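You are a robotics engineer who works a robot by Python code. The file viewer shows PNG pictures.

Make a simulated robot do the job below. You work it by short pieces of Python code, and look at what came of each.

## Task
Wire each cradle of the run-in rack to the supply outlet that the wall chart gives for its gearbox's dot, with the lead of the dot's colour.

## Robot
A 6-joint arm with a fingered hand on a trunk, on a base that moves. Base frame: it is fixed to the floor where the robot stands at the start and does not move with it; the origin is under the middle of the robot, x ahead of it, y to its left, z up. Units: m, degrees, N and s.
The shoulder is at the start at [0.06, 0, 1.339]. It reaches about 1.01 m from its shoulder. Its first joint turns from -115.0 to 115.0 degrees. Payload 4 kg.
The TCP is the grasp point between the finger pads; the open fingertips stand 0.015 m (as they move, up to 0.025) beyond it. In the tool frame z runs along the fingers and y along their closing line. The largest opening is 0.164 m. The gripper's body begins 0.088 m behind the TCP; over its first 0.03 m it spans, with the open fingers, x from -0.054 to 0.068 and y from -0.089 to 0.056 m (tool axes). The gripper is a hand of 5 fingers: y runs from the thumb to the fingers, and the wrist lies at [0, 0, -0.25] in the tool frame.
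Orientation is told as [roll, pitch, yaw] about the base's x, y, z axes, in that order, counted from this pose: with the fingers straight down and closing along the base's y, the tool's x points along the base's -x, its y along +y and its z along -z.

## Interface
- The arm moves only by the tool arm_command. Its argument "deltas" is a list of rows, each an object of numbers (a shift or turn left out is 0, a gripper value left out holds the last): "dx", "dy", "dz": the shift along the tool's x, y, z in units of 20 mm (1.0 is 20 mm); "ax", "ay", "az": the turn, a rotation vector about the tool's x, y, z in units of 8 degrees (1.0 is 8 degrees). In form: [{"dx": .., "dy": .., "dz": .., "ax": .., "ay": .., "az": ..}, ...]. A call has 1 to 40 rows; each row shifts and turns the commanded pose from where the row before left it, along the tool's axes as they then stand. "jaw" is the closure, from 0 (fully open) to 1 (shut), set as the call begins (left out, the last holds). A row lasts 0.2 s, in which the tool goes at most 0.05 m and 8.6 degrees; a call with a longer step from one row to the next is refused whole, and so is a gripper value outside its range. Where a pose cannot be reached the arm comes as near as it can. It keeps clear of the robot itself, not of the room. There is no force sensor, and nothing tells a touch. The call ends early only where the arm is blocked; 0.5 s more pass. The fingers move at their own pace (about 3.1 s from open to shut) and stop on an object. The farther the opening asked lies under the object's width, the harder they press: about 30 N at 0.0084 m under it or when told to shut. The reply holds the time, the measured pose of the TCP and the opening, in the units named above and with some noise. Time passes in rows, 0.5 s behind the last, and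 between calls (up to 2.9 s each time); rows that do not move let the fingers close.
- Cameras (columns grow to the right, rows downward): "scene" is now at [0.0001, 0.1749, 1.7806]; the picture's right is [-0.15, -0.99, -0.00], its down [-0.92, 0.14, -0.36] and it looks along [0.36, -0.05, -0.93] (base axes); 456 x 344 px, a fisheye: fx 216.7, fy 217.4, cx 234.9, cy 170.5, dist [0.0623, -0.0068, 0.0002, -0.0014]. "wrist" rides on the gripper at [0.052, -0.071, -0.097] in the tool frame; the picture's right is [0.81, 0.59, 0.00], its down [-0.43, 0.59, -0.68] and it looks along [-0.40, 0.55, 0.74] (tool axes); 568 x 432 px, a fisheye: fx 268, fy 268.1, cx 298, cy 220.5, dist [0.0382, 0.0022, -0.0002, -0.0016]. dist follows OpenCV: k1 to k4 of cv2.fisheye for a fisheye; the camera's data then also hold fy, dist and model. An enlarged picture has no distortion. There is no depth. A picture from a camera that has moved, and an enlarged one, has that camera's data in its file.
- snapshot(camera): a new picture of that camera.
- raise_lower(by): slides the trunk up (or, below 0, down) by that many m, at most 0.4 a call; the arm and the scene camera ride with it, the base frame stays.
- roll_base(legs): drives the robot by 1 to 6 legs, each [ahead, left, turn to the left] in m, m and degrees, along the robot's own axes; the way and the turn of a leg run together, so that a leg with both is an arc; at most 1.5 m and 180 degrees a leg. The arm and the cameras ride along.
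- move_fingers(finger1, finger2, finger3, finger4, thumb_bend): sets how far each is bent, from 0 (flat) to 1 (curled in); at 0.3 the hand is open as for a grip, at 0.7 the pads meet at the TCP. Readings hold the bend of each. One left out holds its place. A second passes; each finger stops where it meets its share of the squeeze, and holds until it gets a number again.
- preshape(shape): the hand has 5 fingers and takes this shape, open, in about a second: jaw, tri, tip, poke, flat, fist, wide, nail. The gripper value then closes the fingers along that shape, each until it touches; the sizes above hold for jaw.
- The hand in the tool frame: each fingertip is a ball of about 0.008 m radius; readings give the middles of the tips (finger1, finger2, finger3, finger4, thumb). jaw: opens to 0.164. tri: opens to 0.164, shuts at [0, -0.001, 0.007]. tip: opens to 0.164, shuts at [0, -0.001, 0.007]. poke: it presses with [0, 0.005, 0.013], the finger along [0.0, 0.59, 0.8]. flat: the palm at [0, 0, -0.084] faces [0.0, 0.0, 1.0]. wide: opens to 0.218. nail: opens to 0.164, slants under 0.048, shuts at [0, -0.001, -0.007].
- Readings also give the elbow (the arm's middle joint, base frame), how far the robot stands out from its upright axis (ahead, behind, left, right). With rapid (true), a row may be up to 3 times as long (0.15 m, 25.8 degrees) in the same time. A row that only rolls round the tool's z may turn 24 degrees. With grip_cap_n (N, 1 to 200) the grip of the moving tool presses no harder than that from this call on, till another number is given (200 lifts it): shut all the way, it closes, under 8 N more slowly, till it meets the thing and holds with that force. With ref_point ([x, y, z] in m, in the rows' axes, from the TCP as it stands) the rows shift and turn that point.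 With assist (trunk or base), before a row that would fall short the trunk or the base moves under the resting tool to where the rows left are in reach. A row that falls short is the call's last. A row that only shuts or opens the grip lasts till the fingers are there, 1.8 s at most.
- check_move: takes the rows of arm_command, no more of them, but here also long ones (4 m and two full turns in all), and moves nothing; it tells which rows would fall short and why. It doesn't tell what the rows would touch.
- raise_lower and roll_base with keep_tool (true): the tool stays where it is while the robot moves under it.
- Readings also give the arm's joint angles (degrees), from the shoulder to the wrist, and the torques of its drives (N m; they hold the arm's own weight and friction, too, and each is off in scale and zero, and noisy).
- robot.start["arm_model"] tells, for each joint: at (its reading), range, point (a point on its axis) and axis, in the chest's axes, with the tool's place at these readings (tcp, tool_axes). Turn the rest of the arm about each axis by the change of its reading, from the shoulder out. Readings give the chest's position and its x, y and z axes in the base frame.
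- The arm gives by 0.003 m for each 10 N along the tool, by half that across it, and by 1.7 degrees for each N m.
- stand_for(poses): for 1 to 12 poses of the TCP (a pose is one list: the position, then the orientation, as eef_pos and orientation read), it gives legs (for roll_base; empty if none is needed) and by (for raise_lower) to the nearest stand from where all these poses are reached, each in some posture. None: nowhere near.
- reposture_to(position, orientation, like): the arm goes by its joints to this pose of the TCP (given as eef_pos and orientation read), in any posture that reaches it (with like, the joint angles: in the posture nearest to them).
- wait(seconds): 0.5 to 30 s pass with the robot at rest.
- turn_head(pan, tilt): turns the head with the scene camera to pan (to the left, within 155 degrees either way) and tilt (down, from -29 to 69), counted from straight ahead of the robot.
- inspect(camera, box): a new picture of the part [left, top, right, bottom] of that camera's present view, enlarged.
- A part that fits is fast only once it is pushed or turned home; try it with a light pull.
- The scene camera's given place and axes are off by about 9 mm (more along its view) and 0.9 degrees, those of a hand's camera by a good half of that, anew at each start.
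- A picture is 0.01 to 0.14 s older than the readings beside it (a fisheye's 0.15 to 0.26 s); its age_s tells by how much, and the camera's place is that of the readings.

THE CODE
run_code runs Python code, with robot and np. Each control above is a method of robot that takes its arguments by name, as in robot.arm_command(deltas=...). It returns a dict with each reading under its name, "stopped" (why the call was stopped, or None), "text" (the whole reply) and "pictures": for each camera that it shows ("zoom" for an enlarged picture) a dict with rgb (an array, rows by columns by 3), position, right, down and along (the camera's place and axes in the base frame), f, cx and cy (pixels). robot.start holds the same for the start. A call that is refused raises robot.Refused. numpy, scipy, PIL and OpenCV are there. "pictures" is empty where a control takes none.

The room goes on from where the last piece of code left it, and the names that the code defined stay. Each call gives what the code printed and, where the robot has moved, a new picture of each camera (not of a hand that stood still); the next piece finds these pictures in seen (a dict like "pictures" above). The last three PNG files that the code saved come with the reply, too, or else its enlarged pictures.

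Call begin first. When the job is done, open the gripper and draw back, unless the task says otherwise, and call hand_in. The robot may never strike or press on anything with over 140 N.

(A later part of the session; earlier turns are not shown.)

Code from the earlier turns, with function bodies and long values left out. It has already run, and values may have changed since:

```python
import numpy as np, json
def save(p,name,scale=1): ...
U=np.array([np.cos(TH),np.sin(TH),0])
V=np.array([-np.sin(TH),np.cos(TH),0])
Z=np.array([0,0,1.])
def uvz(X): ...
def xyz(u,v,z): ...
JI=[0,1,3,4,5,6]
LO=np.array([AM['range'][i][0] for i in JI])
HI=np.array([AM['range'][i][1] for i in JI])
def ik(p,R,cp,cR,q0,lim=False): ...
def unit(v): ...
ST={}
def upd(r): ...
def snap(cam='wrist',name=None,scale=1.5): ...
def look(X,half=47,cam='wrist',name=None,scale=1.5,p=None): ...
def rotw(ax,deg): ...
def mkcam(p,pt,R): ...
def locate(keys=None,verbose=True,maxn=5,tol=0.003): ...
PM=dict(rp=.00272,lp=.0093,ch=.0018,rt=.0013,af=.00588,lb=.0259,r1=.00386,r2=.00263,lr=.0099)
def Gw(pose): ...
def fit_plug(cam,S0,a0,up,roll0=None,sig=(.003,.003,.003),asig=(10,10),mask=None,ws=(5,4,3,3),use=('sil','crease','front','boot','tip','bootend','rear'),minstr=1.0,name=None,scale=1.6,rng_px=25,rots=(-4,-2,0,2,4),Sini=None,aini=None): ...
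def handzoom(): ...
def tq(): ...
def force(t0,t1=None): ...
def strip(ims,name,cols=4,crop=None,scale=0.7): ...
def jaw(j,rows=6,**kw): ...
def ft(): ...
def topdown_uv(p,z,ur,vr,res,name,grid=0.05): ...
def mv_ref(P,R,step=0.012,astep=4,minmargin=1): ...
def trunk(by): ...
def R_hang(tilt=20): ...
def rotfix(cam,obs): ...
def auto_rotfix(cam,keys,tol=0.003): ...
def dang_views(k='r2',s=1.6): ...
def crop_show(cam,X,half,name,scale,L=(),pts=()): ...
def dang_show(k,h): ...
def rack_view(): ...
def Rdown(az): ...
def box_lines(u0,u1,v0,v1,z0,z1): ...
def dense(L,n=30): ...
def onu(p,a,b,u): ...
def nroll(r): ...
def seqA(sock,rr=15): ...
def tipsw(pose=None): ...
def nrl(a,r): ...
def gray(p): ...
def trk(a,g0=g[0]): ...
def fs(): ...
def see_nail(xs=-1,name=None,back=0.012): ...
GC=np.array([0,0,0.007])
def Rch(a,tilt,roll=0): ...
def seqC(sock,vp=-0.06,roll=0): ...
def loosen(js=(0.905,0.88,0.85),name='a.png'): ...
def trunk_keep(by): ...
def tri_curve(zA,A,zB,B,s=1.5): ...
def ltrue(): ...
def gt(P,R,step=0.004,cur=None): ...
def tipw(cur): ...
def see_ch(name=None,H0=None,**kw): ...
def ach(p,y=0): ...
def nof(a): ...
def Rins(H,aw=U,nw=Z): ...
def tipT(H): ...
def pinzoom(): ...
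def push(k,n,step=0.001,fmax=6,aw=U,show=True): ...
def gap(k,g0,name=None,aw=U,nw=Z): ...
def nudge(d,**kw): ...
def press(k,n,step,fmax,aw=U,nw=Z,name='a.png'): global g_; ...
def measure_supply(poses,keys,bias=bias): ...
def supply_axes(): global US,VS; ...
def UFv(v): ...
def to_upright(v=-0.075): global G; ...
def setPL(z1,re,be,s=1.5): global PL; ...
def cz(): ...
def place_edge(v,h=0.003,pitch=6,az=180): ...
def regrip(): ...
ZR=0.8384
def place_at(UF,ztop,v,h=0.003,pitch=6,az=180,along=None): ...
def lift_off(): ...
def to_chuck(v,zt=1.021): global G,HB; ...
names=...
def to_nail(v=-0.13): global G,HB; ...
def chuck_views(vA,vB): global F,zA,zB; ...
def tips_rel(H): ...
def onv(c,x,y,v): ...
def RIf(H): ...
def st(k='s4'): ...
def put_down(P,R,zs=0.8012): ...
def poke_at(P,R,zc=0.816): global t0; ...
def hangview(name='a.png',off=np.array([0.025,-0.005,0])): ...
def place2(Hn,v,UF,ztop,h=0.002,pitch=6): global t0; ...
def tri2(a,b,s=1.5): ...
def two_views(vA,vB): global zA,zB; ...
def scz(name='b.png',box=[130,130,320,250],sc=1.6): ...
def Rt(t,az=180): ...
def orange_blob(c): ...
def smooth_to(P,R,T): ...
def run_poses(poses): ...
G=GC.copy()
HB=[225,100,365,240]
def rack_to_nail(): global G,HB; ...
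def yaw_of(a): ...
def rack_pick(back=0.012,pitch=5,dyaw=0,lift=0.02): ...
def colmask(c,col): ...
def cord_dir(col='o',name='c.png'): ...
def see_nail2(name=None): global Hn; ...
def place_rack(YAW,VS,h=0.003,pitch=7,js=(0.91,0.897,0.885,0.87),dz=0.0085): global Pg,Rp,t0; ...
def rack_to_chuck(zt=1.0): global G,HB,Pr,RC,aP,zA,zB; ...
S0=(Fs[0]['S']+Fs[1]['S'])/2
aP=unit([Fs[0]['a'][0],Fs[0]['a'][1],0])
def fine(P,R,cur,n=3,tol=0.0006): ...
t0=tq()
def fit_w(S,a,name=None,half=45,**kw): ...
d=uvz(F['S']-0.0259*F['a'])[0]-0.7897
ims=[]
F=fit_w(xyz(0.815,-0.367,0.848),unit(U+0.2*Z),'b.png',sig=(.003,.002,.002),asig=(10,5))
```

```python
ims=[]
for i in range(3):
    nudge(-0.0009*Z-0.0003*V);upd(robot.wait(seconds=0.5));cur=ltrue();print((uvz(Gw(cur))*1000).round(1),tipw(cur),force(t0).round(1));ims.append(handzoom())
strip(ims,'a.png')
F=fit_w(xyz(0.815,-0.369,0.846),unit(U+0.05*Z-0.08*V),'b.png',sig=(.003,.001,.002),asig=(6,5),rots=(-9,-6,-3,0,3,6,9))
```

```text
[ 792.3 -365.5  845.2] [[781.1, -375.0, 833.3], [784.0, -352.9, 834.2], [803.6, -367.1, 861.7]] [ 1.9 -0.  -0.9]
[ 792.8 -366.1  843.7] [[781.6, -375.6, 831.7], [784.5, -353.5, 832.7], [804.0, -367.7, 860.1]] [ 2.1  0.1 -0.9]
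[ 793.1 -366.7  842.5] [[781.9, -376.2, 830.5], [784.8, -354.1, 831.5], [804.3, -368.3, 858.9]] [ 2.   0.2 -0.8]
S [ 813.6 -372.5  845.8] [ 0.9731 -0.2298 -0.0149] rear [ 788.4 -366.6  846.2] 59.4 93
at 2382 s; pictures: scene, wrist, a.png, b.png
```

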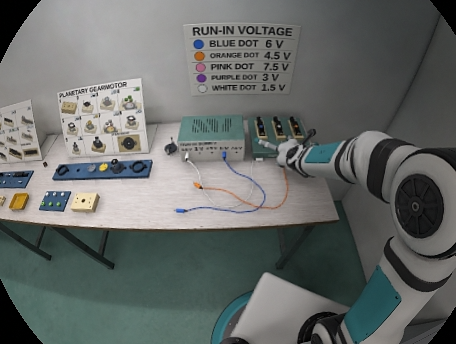

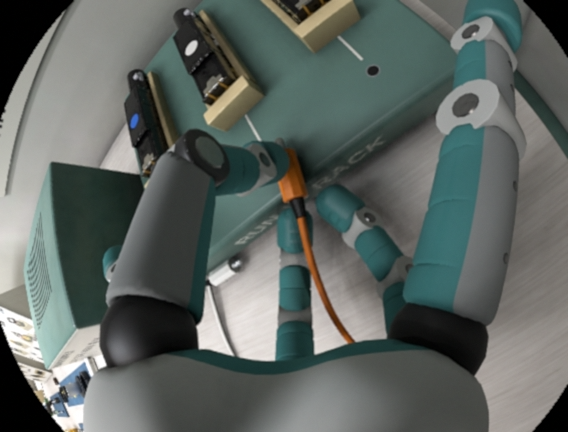

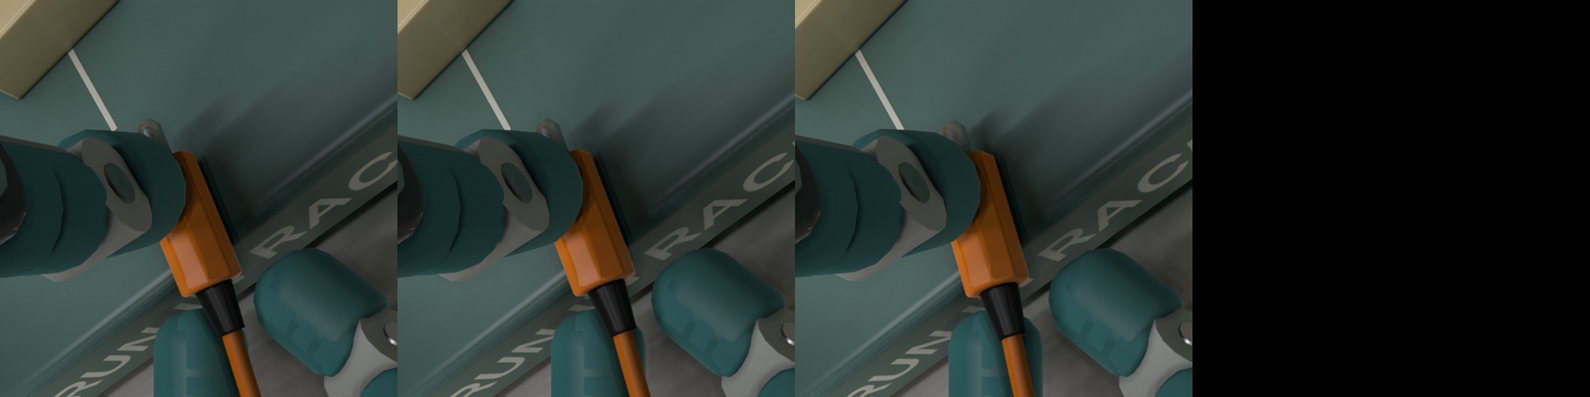

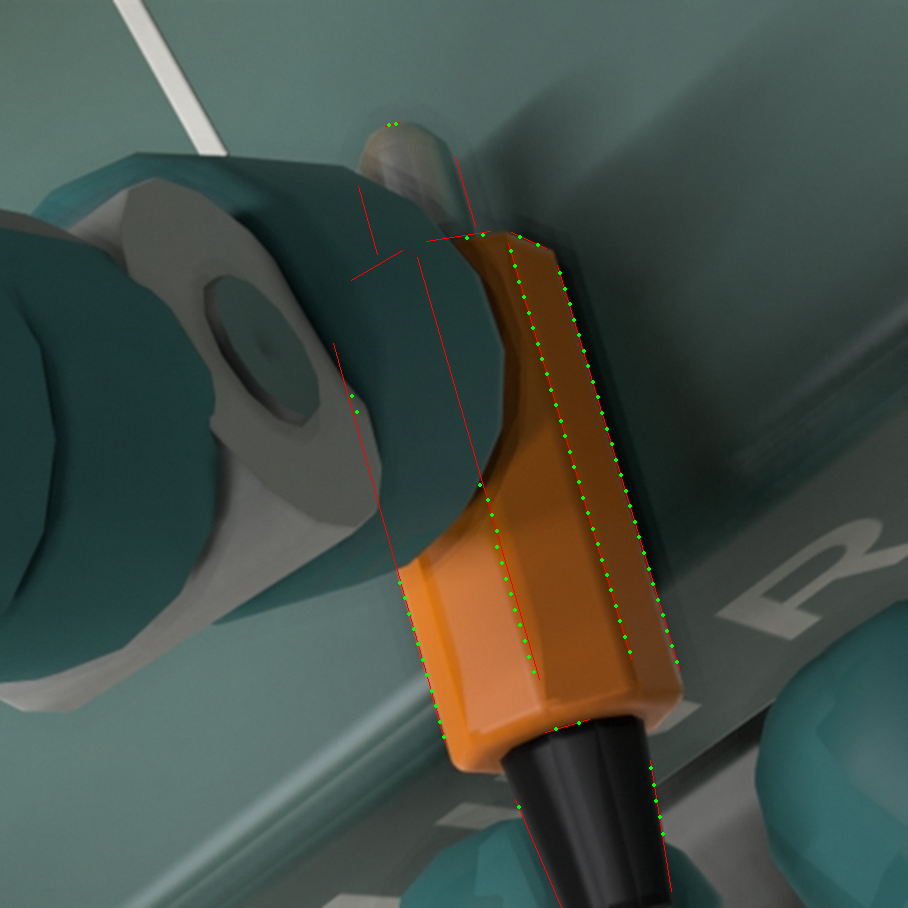

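```python
nudge(-0.001*V-0.0005*U+0.0003*Z)
t0=tq();ims=[handzoom()]
jaw(0.90,4,grip_cap_n=4);ims.append(handzoom());print(ST['r']['opening'],ft(),force(t0).round(1))
jaw(1.0,3,grip_cap_n=4);upd(robot.wait(seconds=0.5));ims.append(handzoom());print(ST['r']['opening'],ft(),force(t0).round(1))
for i in range(3):
    nudge(0.002*Z);print(ST['r']['opening'],ft(),force(t0).round(1))
ims.append(handzoom())
strip(ims,'a.png')
```

```text
0.0217 [[7.8, 12.1, 3.6], [-9.0, 12.3, 5.5], [0.6, -17.4, 5.7]] [-0.7 -0.3  2.2]
0.0217 [[7.8, 12.1, 3.6], [-9.0, 12.3, 5.5], [0.6, -17.4, 5.7]] [-0.1 -0.4  1.8]
0.0219 [[7.8, 12.1, 3.6], [-9.0, 12.3, 5.5], [0.6, -16.0, 5.0]] [-0.7 -0.7  0.6]
0.0214 [[7.8, 12.1, 3.6], [-9.0, 12.3, 5.5], [0.4, -15.1, 5.4]] [ 0.2 -0.4 -0.6]
0.0157 [[10.5, 13.0, 5.2], [-8.7, 13.2, 7.1], [0.0, -15.6, 5.7]] [-3.1 -0.4  1.4]
at 2387 s; pictures: scene, wrist, a.png
```

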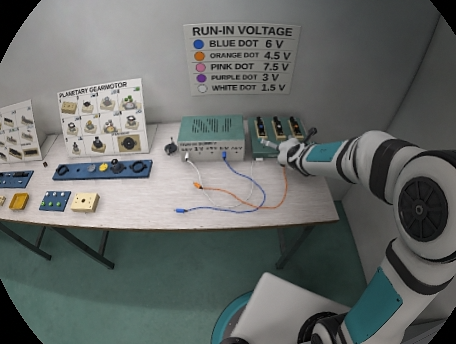

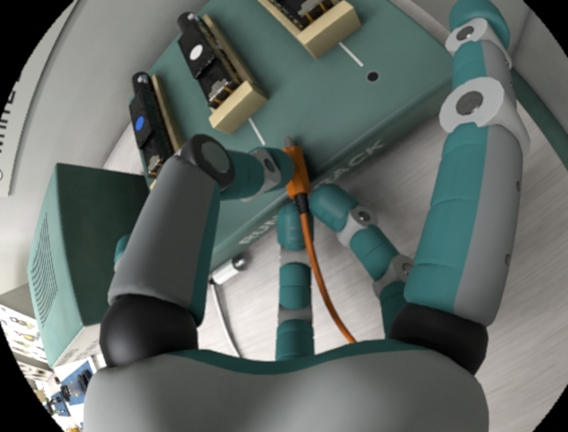

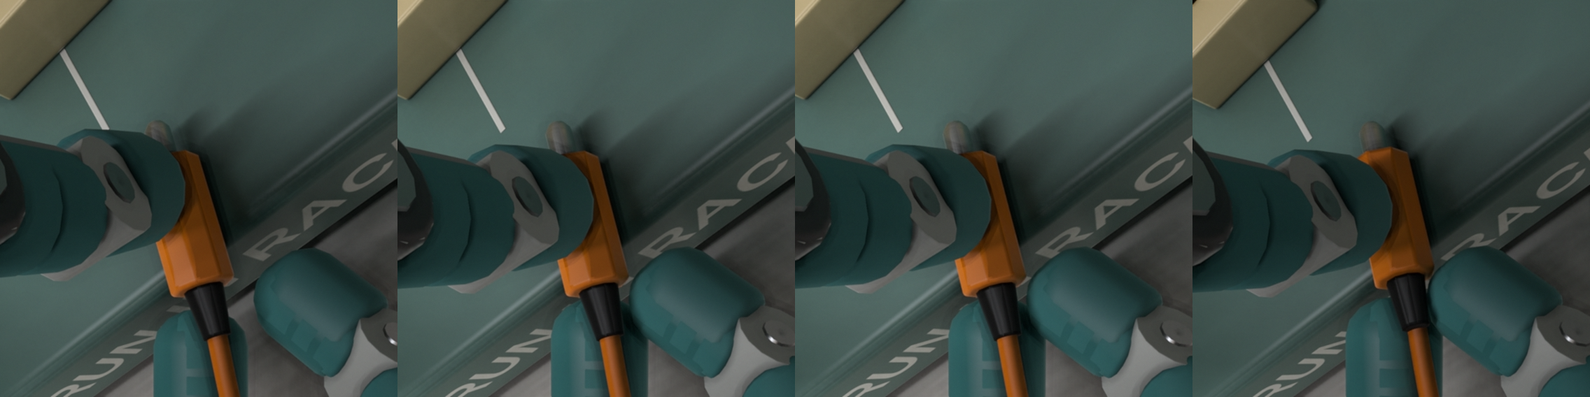

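```python
ims=[]
for i in range(4):
    nudge(0.002*Z);upd(robot.wait(seconds=0.5));ims.append(handzoom());print(ST['r']['opening'],ft(),force(t0).round(1))
strip(ims,'a.png')
a0=unit(np.array([0.2,-0.5,0.84]));H=see_ch('b.png',H0=dict(S=GC+0.022*a0,a=a0,roll=None));tips_rel(H)
```

```text
0.0035 [[7.7, 10.4, 8.3], [-6.5, 8.3, 8.7], [0.0, -11.4, 6.9]] [-2.3 -0.4  1.8]
0.0036 [[8.6, 8.8, 8.2], [-6.5, 8.3, 8.7], [0.0, -11.4, 6.9]] [-1.4 -0.7  0.4]
0.0036 [[8.0, 9.5, 6.6], [-5.4, 7.2, 7.1], [-0.3, -7.7, 5.0]] [-2.1 -0.5  1.7]
0.0033 [[8.0, 9.5, 6.6], [-5.4, 7.2, 7.1], [-0.3, -7.7, 5.0]] [-1.9 -0.8  1.1]
in chuck: shoulder ahead 28.5 up -3.6 x -0.1 pitch 30.6 yaw 16.7 roll -11 score 28.9 48
1 along -31.2 up -5.8 side 7.8 perp 9.8
2 along -33.5 up -1.9 side -5.0 perp 5.3
4 along -26.5 up 11.3 side 0.5 perp 11.3
at 2393 s; pictures: scene, wrist, a.png, b.png
```

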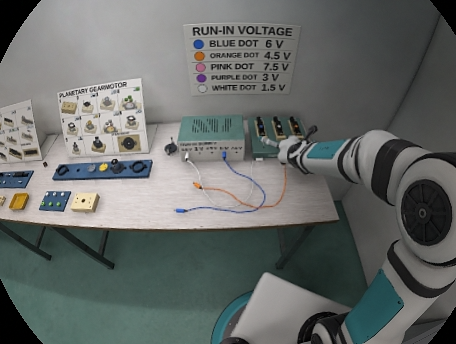

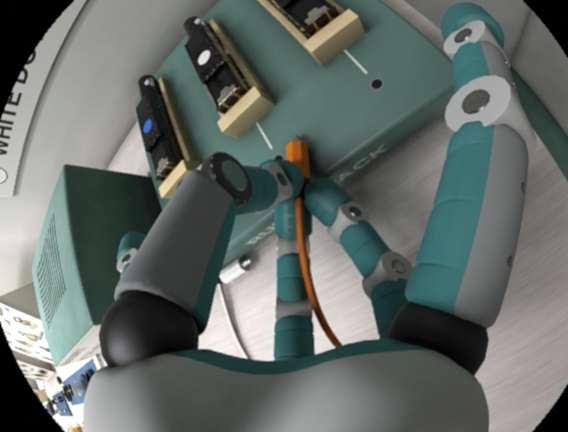

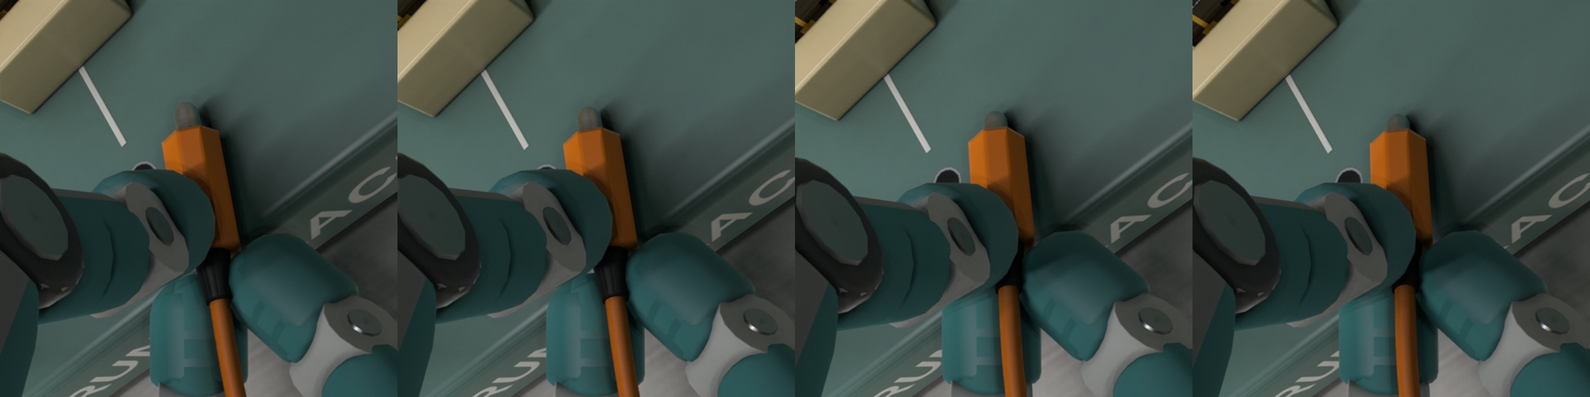

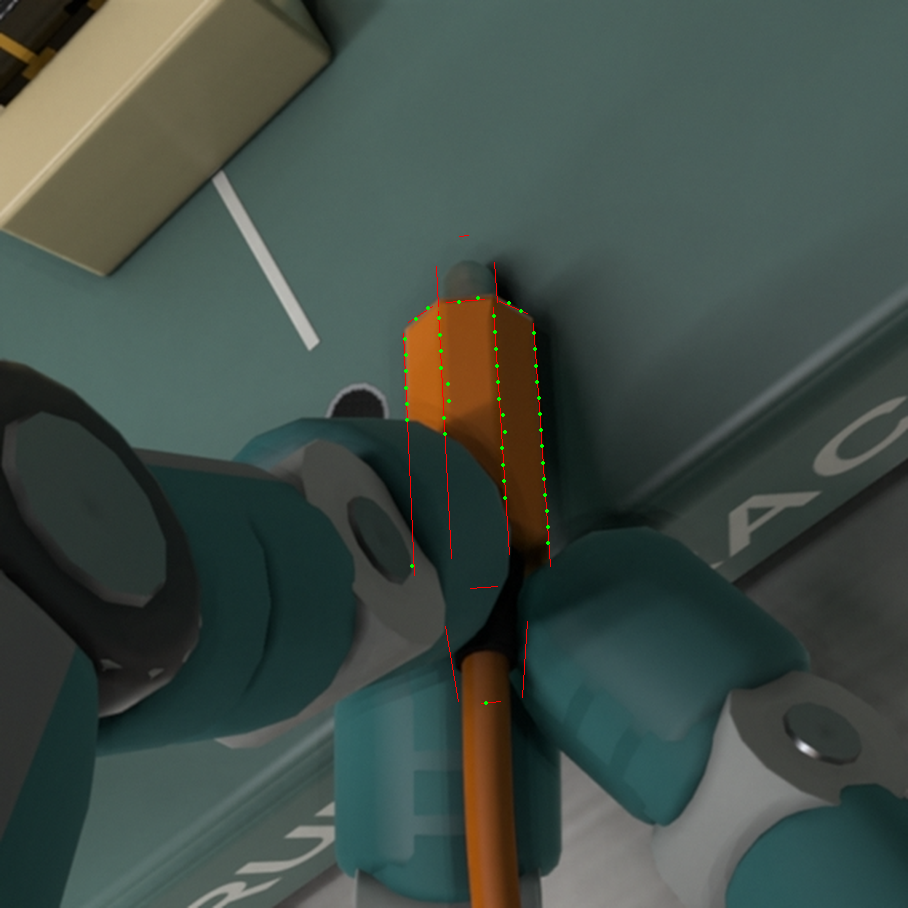

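```python
ims=[]
for j in (0.96,0.945,0.93):
    jaw(j,4,grip_cap_n=4);upd(robot.wait(seconds=0.5));ims.append(handzoom());print(j,ST['r']['opening'],ft())
cur=ltrue();print((uvz(Gw(cur))*1000).round(1),tipw(cur))
strip(ims,'a.png')
F=fit_w(xyz(0.821,-0.376,0.8455),unit(U-0.25*Z-0.36*V),'b.png',sig=(.003,.001,.002),asig=(8,6),rots=(-9,-6,-3,0,3,6,9))
```

```text
0.96 0.0061 [[7.6, 9.8, 6.2], [-7.1, 9.0, 6.6], [0.3, -11.2, 6.7]]
0.945 0.0081 [[7.6, 9.8, 6.2], [-7.5, 10.7, 7.2], [0.2, -12.3, 6.4]]
0.93 0.0103 [[7.6, 11.3, 6.1], [-8.6, 11.0, 6.4], [0.5, -12.9, 7.7]]
[ 793.  -367.6  856.2] [[784.3, -374.3, 848.1], [786.5, -358.2, 848.2], [801.8, -369.2, 865.6]]
S [ 820.5 -380.   845.6] [ 0.8827 -0.3467 -0.3171] rear [ 797.6 -371.   853.8] 55.8 82
at 2397 s; pictures: scene, wrist, a.png, b.png
```

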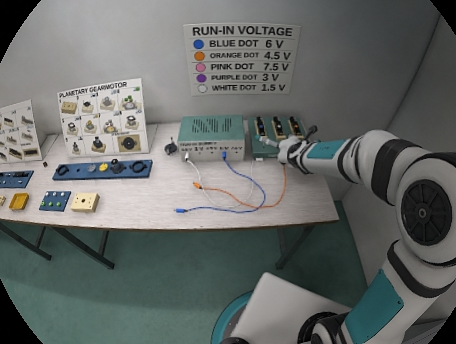

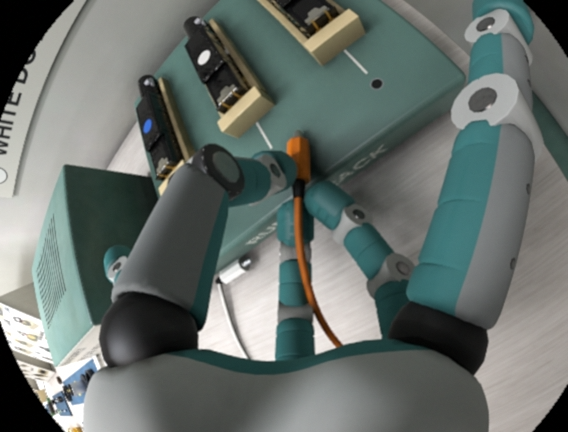

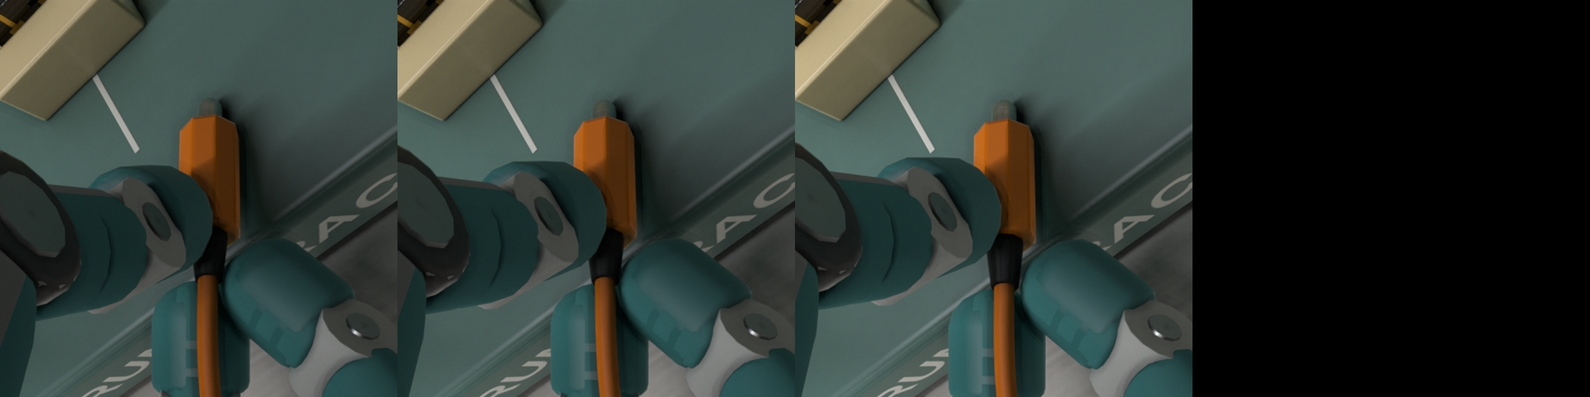

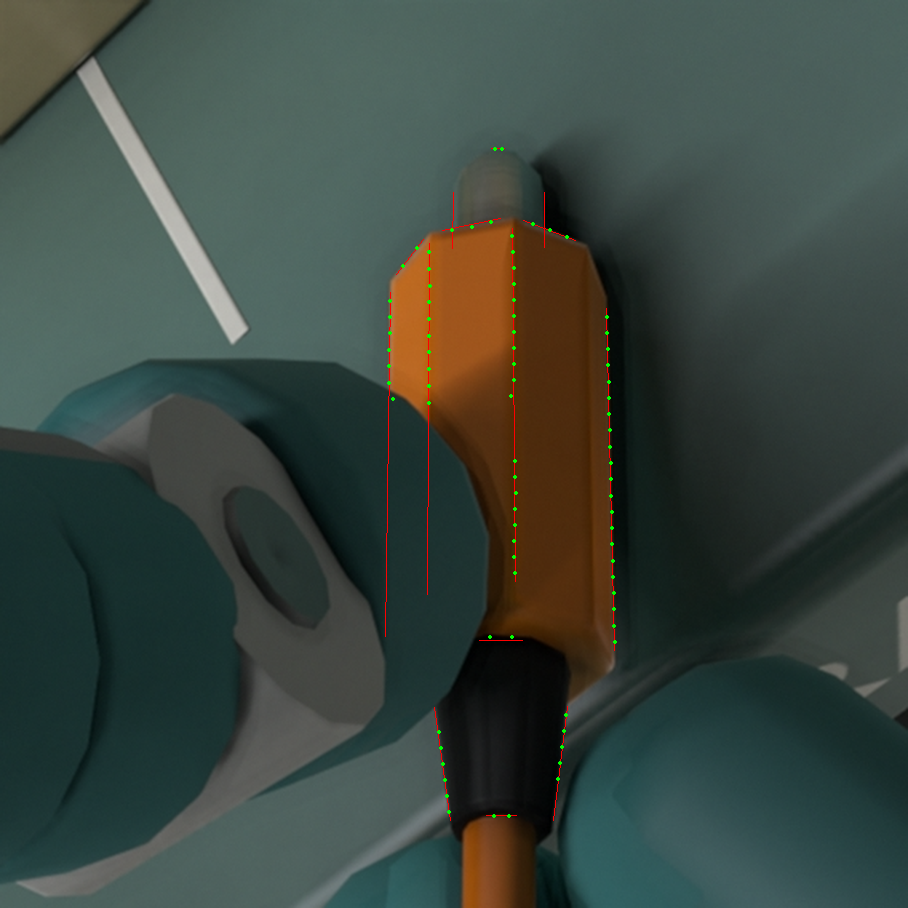

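```python
P0=Gw(cur);P1=xyz(0.7985,-0.3712,0.8560);ims=[]
for i in (1,2,3):
    s_=i/3;R=Rch(rotw(Z,-6-13*s_)@U,40);cur=gt(P0+(P1-P0)*s_,R,step=0.002,cur=cur);ims.append(handzoom())
RC=R
strip(ims,'a.png');print(tipw(cur),force(t0).round(1))
F=fit_w(F['S'],F['a'],'b.png',sig=(.003,.001,.002),asig=(6,6),rots=(-9,-6,-3,0,3,6,9))
```

```text
ring [ 794.5 -368.9  857.6] want [ 794.9 -368.8  856.1]
ring [ 796.9 -370.4  855.7] want [ 796.7 -370.   856.1]
ring [ 798.3 -371.2  855.5] want [ 798.5 -371.2  856. ]
[[788.4, -375.8, 847.4], [794.1, -360.6, 847.4], [806.5, -374.6, 864.9]] [-1.9 -1.6  0.1]
S [ 823.7 -385.8  843.2] [ 0.8157 -0.4523 -0.3607] rear [ 802.6 -374.1  852.5] 34.0 51
at 2401 s; pictures: scene, wrist, a.png, b.png
```

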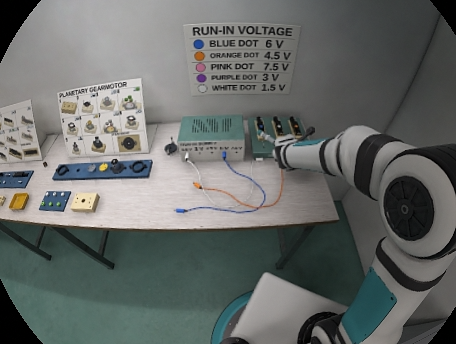

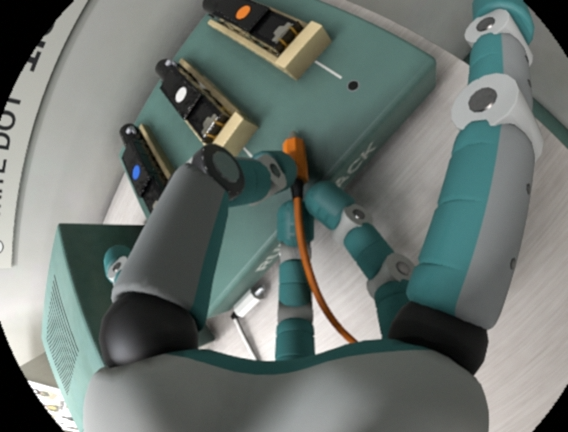

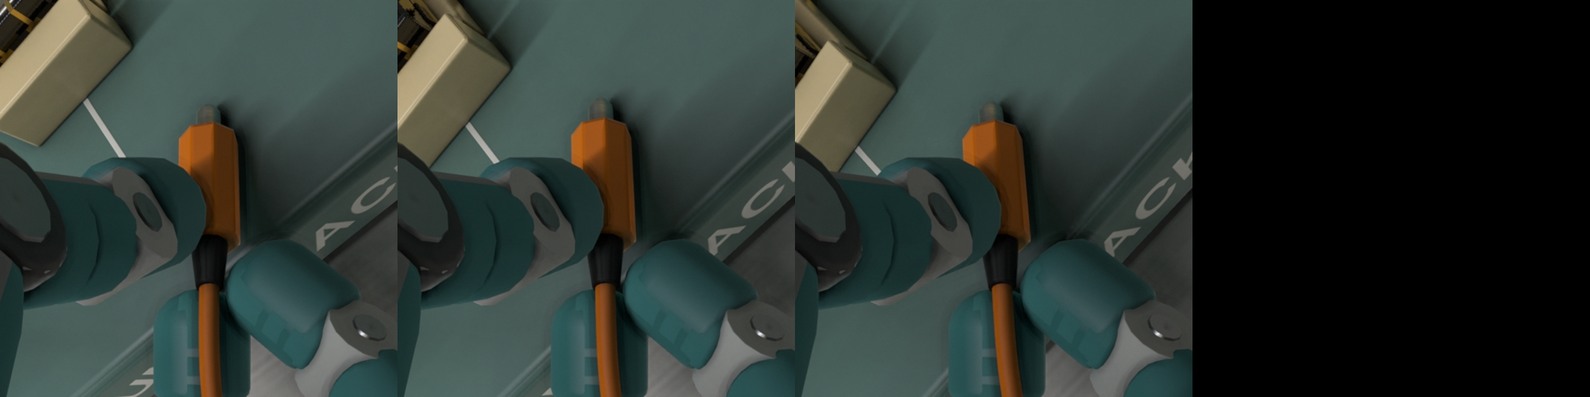

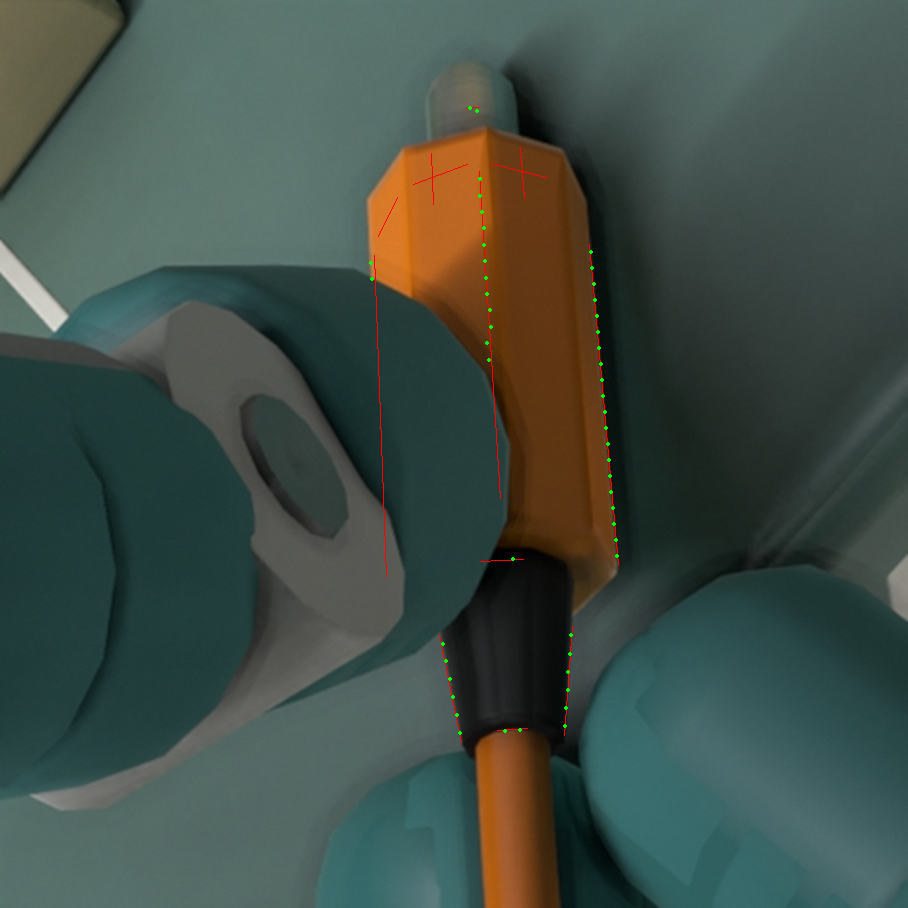

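```python
import inspect as _I, time
pw=snap('wrist','a.png'); ps=snap('scene','b.png')
```

```text
at 2401 s; pictures: a.png, b.png
```

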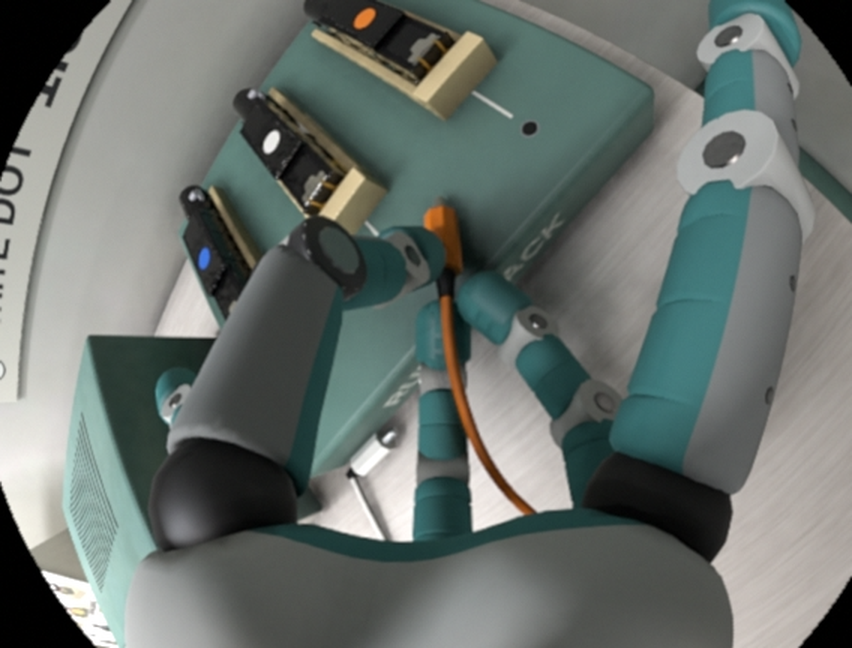

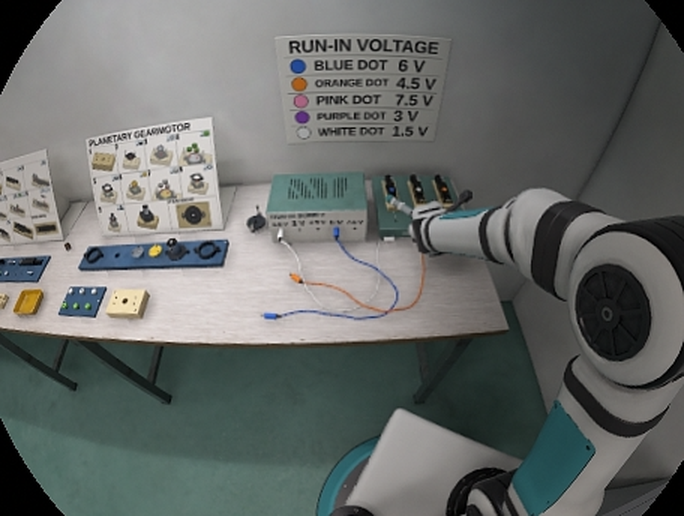

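```python
print(PM, HB)
save(handzoom(),'a.png',1.6)
```

```text
{'rp': 0.00272, 'lp': 0.0093, 'ch': 0.0018, 'rt': 0.0013, 'af': 0.00588, 'lb': 0.0259, 'r1': 0.00386, 'r2': 0.00263, 'lr': 0.0099} [225, 100, 365, 240]
at 2401 s; pictures: a.png
```

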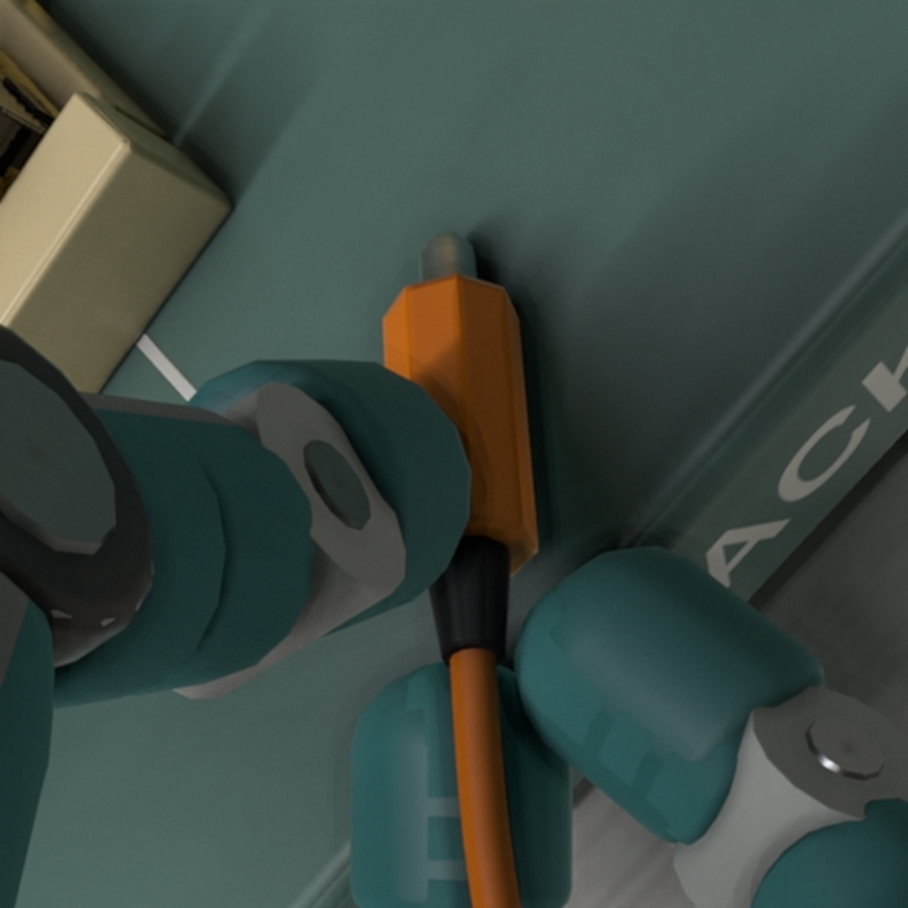

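```python
H=see_ch(H0=H,name='b.png');tips_rel(H)
cur=ltrue();print('ring',uvz(Gw(cur)),'S',uvz(cur[0]+cur[1]@H['S']),'a',uvz(cur[1]@H['a']),tipw(cur))
```

```text
in chuck: shoulder ahead 32.0 up -0.3 x 0.9 pitch 27.6 yaw 14.3 roll -18 score 32.6 52
1 along -36.0 up -10.4 side 6.7 perp 12.4
2 along -39.6 up -8.2 side -8.9 perp 12.2
4 along -25.5 up 11.4 side -0.6 perp 11.5
ring [ 0.7983 -0.3712  0.8555] S [ 0.8238 -0.3894  0.8488] a [ 0.8126 -0.546  -0.2038] [[788.4, -375.8, 847.4], [794.1, -360.6, 847.4], [806.5, -374.6, 864.9]]
at 2401 s; pictures: b.png
```

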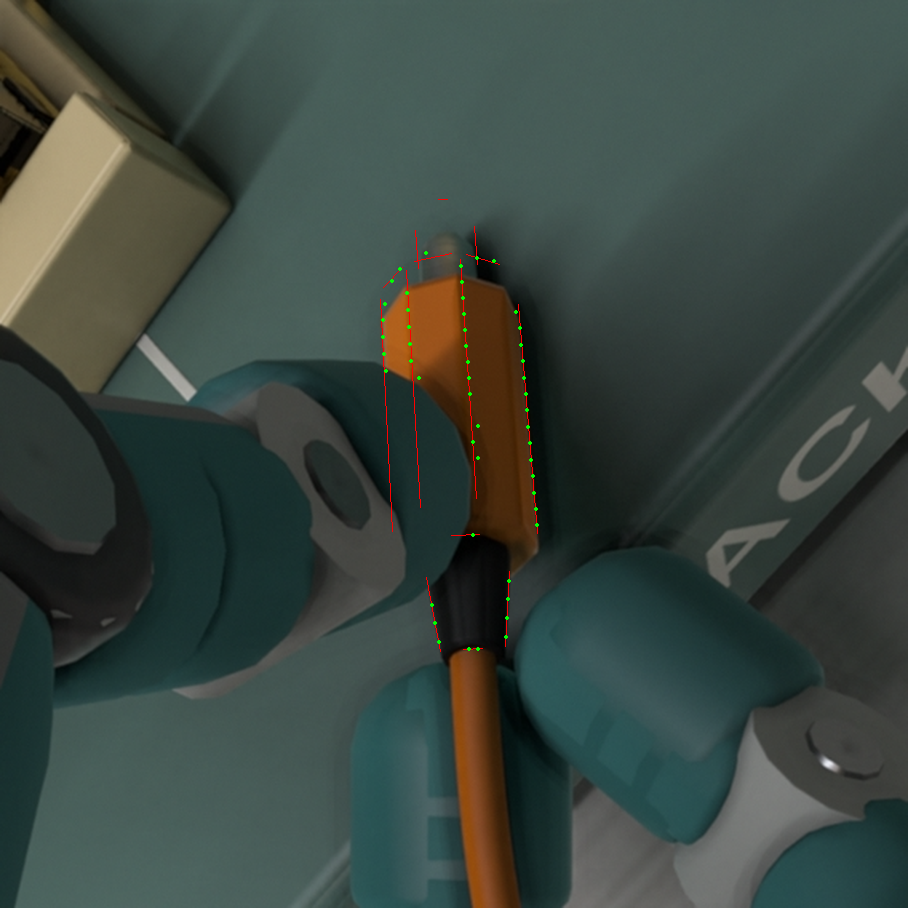

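```python
pt,Rr=cur
aw=rotw(Z,-29)@(np.cos(np.radians(21))*U-np.sin(np.radians(21))*Z)
H0=dict(S=Rr.T@(xyz(0.824,-0.386,0.844)-pt),a=Rr.T@aw,roll=None)
H=see_ch(H0=H0,name='b.png',asig=(4,4),rots=(-3,0,3),rng_px=20);tips_rel(H)
print('S',uvz(cur[0]+cur[1]@H['S']),'a',uvz(cur[1]@H['a']))
```

```text
in chuck: shoulder ahead 31.8 up 0.0 x 1.1 pitch 20.9 yaw 10.5 roll 18 score 31.1 46
1 along -35.2 up -10.8 side 6.6 perp 12.7
2 along -37.8 up -9.6 side -9.4 perp 13.4
4 along -26.5 up 11.8 side -0.7 perp 11.8
S [ 0.8239 -0.3874  0.8456] a [ 0.819  -0.4781 -0.3174]
at 2401 s; pictures: b.png
```

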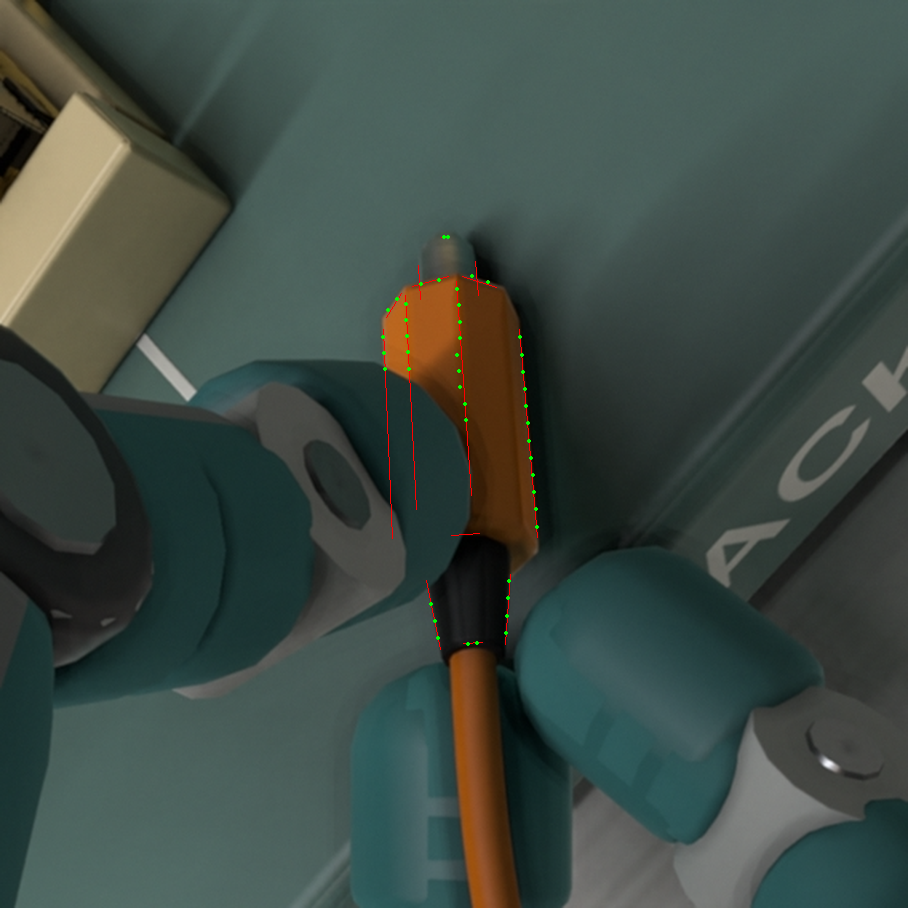

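```python
print(ST['q'],LO,HI,JI,ST['cp'],uvz(ST['cp']))
T0=xyz(0.8315,-0.3918,0.8415)
def adir(yaw,pitch): return rotw(Z,yaw)@(np.cos(np.radians(pitch))*U-np.sin(np.radians(pitch))*Z)
for zt in (0.957,1.0,1.05,1.1,1.15,1.2):
    cp=ST['cp'].copy();cp[2]=zt;q=ST['q'].copy();out=[]
    for yw,pp,tl in ((-19,20,40),(-22,35,45),(-25,50,55),(-25,65,68),(-25,80,82),(-25,90,90)):
        R=Rch(rotw(Z,yw)@U,tl);P=T0-0.041*adir(-27,pp)
        q,e=ik(P-R@G,R,cp,ST['cR'],q);out.append((q[[3,4,5,6]].round(0).astype(int).tolist(),round(e,3)))
    print(zt,out)
```

```text
[-38.2  16.8   0.  119.  -98.4  20.3 -63.4] [-112.  -18.    2. -164.  -81. -172.] [112. 155. 147. 164.  81. 172.] [0, 1, 3, 4, 5, 6] [-0.0013 -0.3517  0.958 ] [ 0.1168 -0.3318  0.958 ]
0.957 [([120, -99, 20, -63], np.float64(0.0)), ([115, -70, 21, -90], np.float64(0.0)), ([105, -36, 29, -123], np.float64(0.0)), ([92, -14, 45, -145], np.float64(0.0)), ([75, -3, 64, -155], np.float64(0.0)), ([62, 0, 76, -158], np.float64(0.0))]
1.0 [([120, -114, 21, -47], np.float64(0.0)), ([116, -85, 20, -74], np.float64(0.0)), ([107, -42, 25, -115], np.float64(0.0)), ([94, -15, 40, -143], np.float64(0.0)), ([78, -4, 59, -154], np.float64(0.0)), ([66, 0, 71, -158], np.float64(0.0))]
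1.05 [([120, -127, 24, -33], np.float64(0.0)), ([116, -102, 20, -56], np.float64(0.0)), ([108, -53, 21, -104], np.float64(0.0)), ([96, -17, 34, -140], np.float64(0.0)), ([80, -4, 54, -154], np.float64(0.0)), ([69, 0, 66, -158], np.float64(0.0))]
1.1 [([119, -136, 28, -23], np.float64(0.0)), ([116, -117, 22, -40], np.float64(0.0)), ([108, -67, 18, -89], np.float64(0.0)), ([97, -20, 29, -137], np.float64(0.0)), ([81, -4, 48, -153], np.float64(0.0)), ([70, 0, 61, -158], np.float64(0.0))]
1.15 [([117, -142, 32, -17], np.float64(0.0)), ([114, -127, 25, -29], np.float64(0.0)), ([108, -83, 17, -72], np.float64(0.0)), ([97, -24, 24, -132], np.float64(0.0)), ([82, -5, 44, -153], np.float64(0.0)), ([71, 0, 56, -158], np.float64(0.0))]
1.2 [([114, -146, 36, -12], np.float64(0.0)), ([112, -134, 28, -21], np.float64(0.0)), ([106, -98, 17, -56], np.float64(0.0)), ([96, -29, 20, -127], np.float64(0.0)), ([81, -5, 40, -152], np.float64(0.0)), ([70, 0, 52, -158], np.float64(0.0))]
at 2401 s; pictures: none, as the robot has not moved
```

```python
def arcP(yawp,pp,L,T=T0):
    T=T.copy();T[2]=ZR+0.0027*np.cos(np.radians(pp));return T-L*adir(yawp,pp)
ims=[handzoom()];t0=tq();cur=ltrue()
for yw,pp,tl in ((-22,30,42),(-25,42,48),(-27,54,56)):
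    cur=gt(arcP(-30,pp,0.041),Rch(rotw(Z,yw)@U,tl),step=0.002,cur=cur);ims.append(handzoom());print(ST['q'],uvz(ST['r']['elbow']))
strip(ims,'a.png',cols=4,scale=0.7)
```

```text
STOPPED stopped in row 14: the arm was blocked; the commanded pose is now the measured one
time_s: 2438.5
eef_pos: [0.7093, -0.941, 0.8363]
orientation: [-55.5, -6.3, 47.1]
opening: 0.0117
shape: tri
bend: [0.0, 0.67, 0.67, 0.14, 0.67]
fingertips: [[0.1127, -0.0365, -0.0109], [0.0081, 0.0113, 0.0069], [-0.0081, 0.0108, 0.0073], [-0.0999, -0.0458, -0.0045], [-0.0002, -0.0145, 0.0071]]
joint angles: [-11.9, 50.2, 0.0, 71.2, 3.0, 3.0, -175.6]
joint torques: [-5.12, -30.27, 0.49, -21.01, 1.57, -5.18, -21.39]
elbow: [0.2661, -0.5867, 1.1543]
joints allow a turn about the tool's z of: [350.0, 0.0]
trunk travel left (down, up): [-0.485, 0.505]
robot x, y, heading: [-0.0079, -0.3536, -50.5]
stands out: [0.948, 0.325, 0.308, 0.308]
chest position: [-0.0053, -0.3523, 0.9576]
chest axes: [[0.6345, -0.7729, 0.0016], [0.7729, 0.6345, 0.0011], [-0.0019, 0.0006, 1.0]]
head pan, tilt: [28.1, 50.0]
stopped in row 14: the arm was blocked; the commanded pose is now the measured one
Traceback (most recent call last):
  File "code287", line 5, in <module>
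    cur=gt(arcP(-30,pp,0.041),Rch(rotw(Z,yw)@U,tl),step=0.002,cur=cur);ims.append(handzoom());print(ST['q'],uvz(ST['r']['elbow']))
  File "code129", line 7, in gt
    goto_true(P-R@G,R,ltrue() if cur is None else cur,step=step,quiet=True,ref=G);cur=ltrue();print('ring',(uvz(Gw(cur))*1000).round(1),'want',(uvz(P)*1000).round(1));return cur
    ~~~~~~~~~^^^^^^^^^^^^^^^^^^^^^^^^^^^^^^^^^^^^^^^^^^^^^^^^^^^^^^^^^^^^^^^^^^^^
  File "code28", line 7, in goto_true
    dR=R_t@R.T;move(ST['cp_']+(p_t-pt),dR@ST['cR_'],step=step,**kw)
               ~~~~^^^^^^^^^^^^^^^^^^^^^^^^^^^^^^^^^^^^^^^^^^^^^^^^
  File "code12", line 21, in move
    ST['cp_']=ST['p'].copy();ST['cR_']=ST['R'].copy();print(r['text']);raise RuntimeError('stopped')
                                                                       ^^^^^^^^^^^^^^^^^^^^^^^^^^^^^
RuntimeError: stopped
at 2439 s; pictures: scene, wrist, 4545_zoom.png
```

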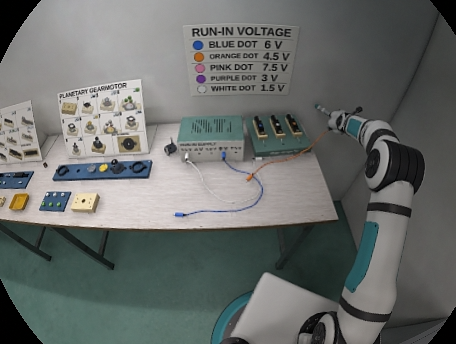

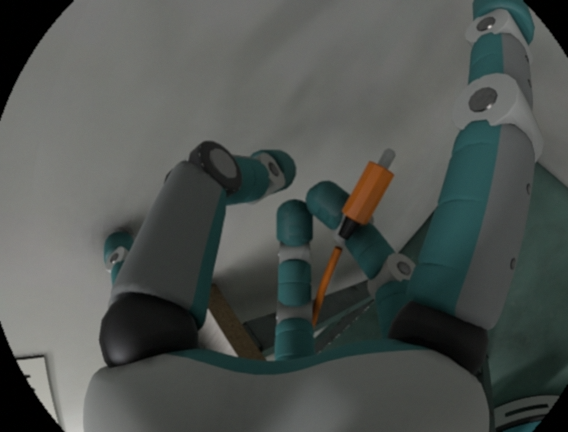

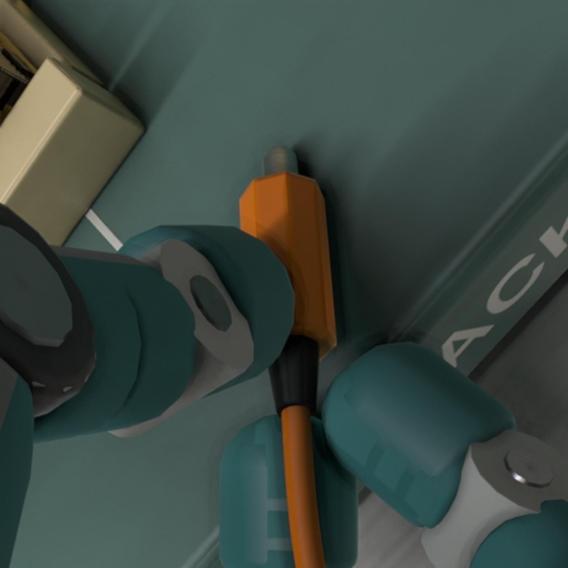

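```python
import types
used={}
for k,f in list(globals().items()):
    if isinstance(f,types.FunctionType):
        def names(c):
            s=set(c.co_names)
            for cc in c.co_consts:
                if isinstance(cc,types.CodeType): s|=names(cc)
            return s
        for nm in names(f.__code__): used.setdefault(nm,[]).append(k)
for nm in ['T0','n','e','pw','ps','pt','Rr','aw','H0','cur','adir','arcP','ims','yw','pp','tl','zt','cp','q','out','R','P','time','used','k','f','nm']:
    print(nm,used.get(nm))
print('cur',cur, uvz(Gw(cur)))
print(uvz(ST['p']))
```

```text
T0 ['withpose', 'avgpose', 'fix0']
n None
e None
pw None
ps None
pt None
Rr None
aw None
H0 None
cur None
adir ['arcP']
arcP None
ims ['st']
yw None
pp None
tl None
zt None
cp None
q None
out None
R None
P None
time None
used None
k None
f None
nm None
cur (array([ 0.3866, -0.039 ,  0.9384]), array([[-0.6271, -0.498 ,  0.599 ],
       [-0.7789,  0.4008, -0.4823],
       [ 0.0001, -0.769 , -0.6392]])) [0.3824 0.0912 0.9339]
[ 0.9839 -0.6485  0.8363]
at 2439 s; pictures: none, as the robot has not moved
```

```python
import linecache,re
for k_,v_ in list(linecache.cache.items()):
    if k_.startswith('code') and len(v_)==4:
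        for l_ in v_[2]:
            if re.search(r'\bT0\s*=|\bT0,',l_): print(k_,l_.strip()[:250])
print([ (k_,len(v_)) for k_,v_ in used.items() if k_ in globals() and not callable(globals()[k_]) and not isinstance(globals()[k_],types.ModuleType)])
```

```text
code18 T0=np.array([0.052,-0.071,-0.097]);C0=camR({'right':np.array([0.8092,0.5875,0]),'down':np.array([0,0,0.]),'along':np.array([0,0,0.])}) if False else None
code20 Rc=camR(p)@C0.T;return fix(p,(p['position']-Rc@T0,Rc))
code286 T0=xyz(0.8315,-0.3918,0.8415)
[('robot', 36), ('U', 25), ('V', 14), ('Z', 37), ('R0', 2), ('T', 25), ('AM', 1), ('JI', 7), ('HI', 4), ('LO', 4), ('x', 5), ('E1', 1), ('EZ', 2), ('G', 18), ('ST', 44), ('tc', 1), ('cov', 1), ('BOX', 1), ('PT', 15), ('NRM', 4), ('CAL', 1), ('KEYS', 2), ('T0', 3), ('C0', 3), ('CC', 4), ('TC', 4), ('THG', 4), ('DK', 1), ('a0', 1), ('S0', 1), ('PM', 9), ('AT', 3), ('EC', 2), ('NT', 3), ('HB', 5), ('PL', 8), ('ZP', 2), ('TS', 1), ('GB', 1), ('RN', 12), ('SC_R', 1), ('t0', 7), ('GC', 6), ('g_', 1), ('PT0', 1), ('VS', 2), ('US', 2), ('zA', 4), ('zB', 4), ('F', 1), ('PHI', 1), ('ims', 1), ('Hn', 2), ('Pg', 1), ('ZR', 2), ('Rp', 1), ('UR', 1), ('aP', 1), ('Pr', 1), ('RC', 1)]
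at 2439 s; pictures: none, as the robot has not moved
```

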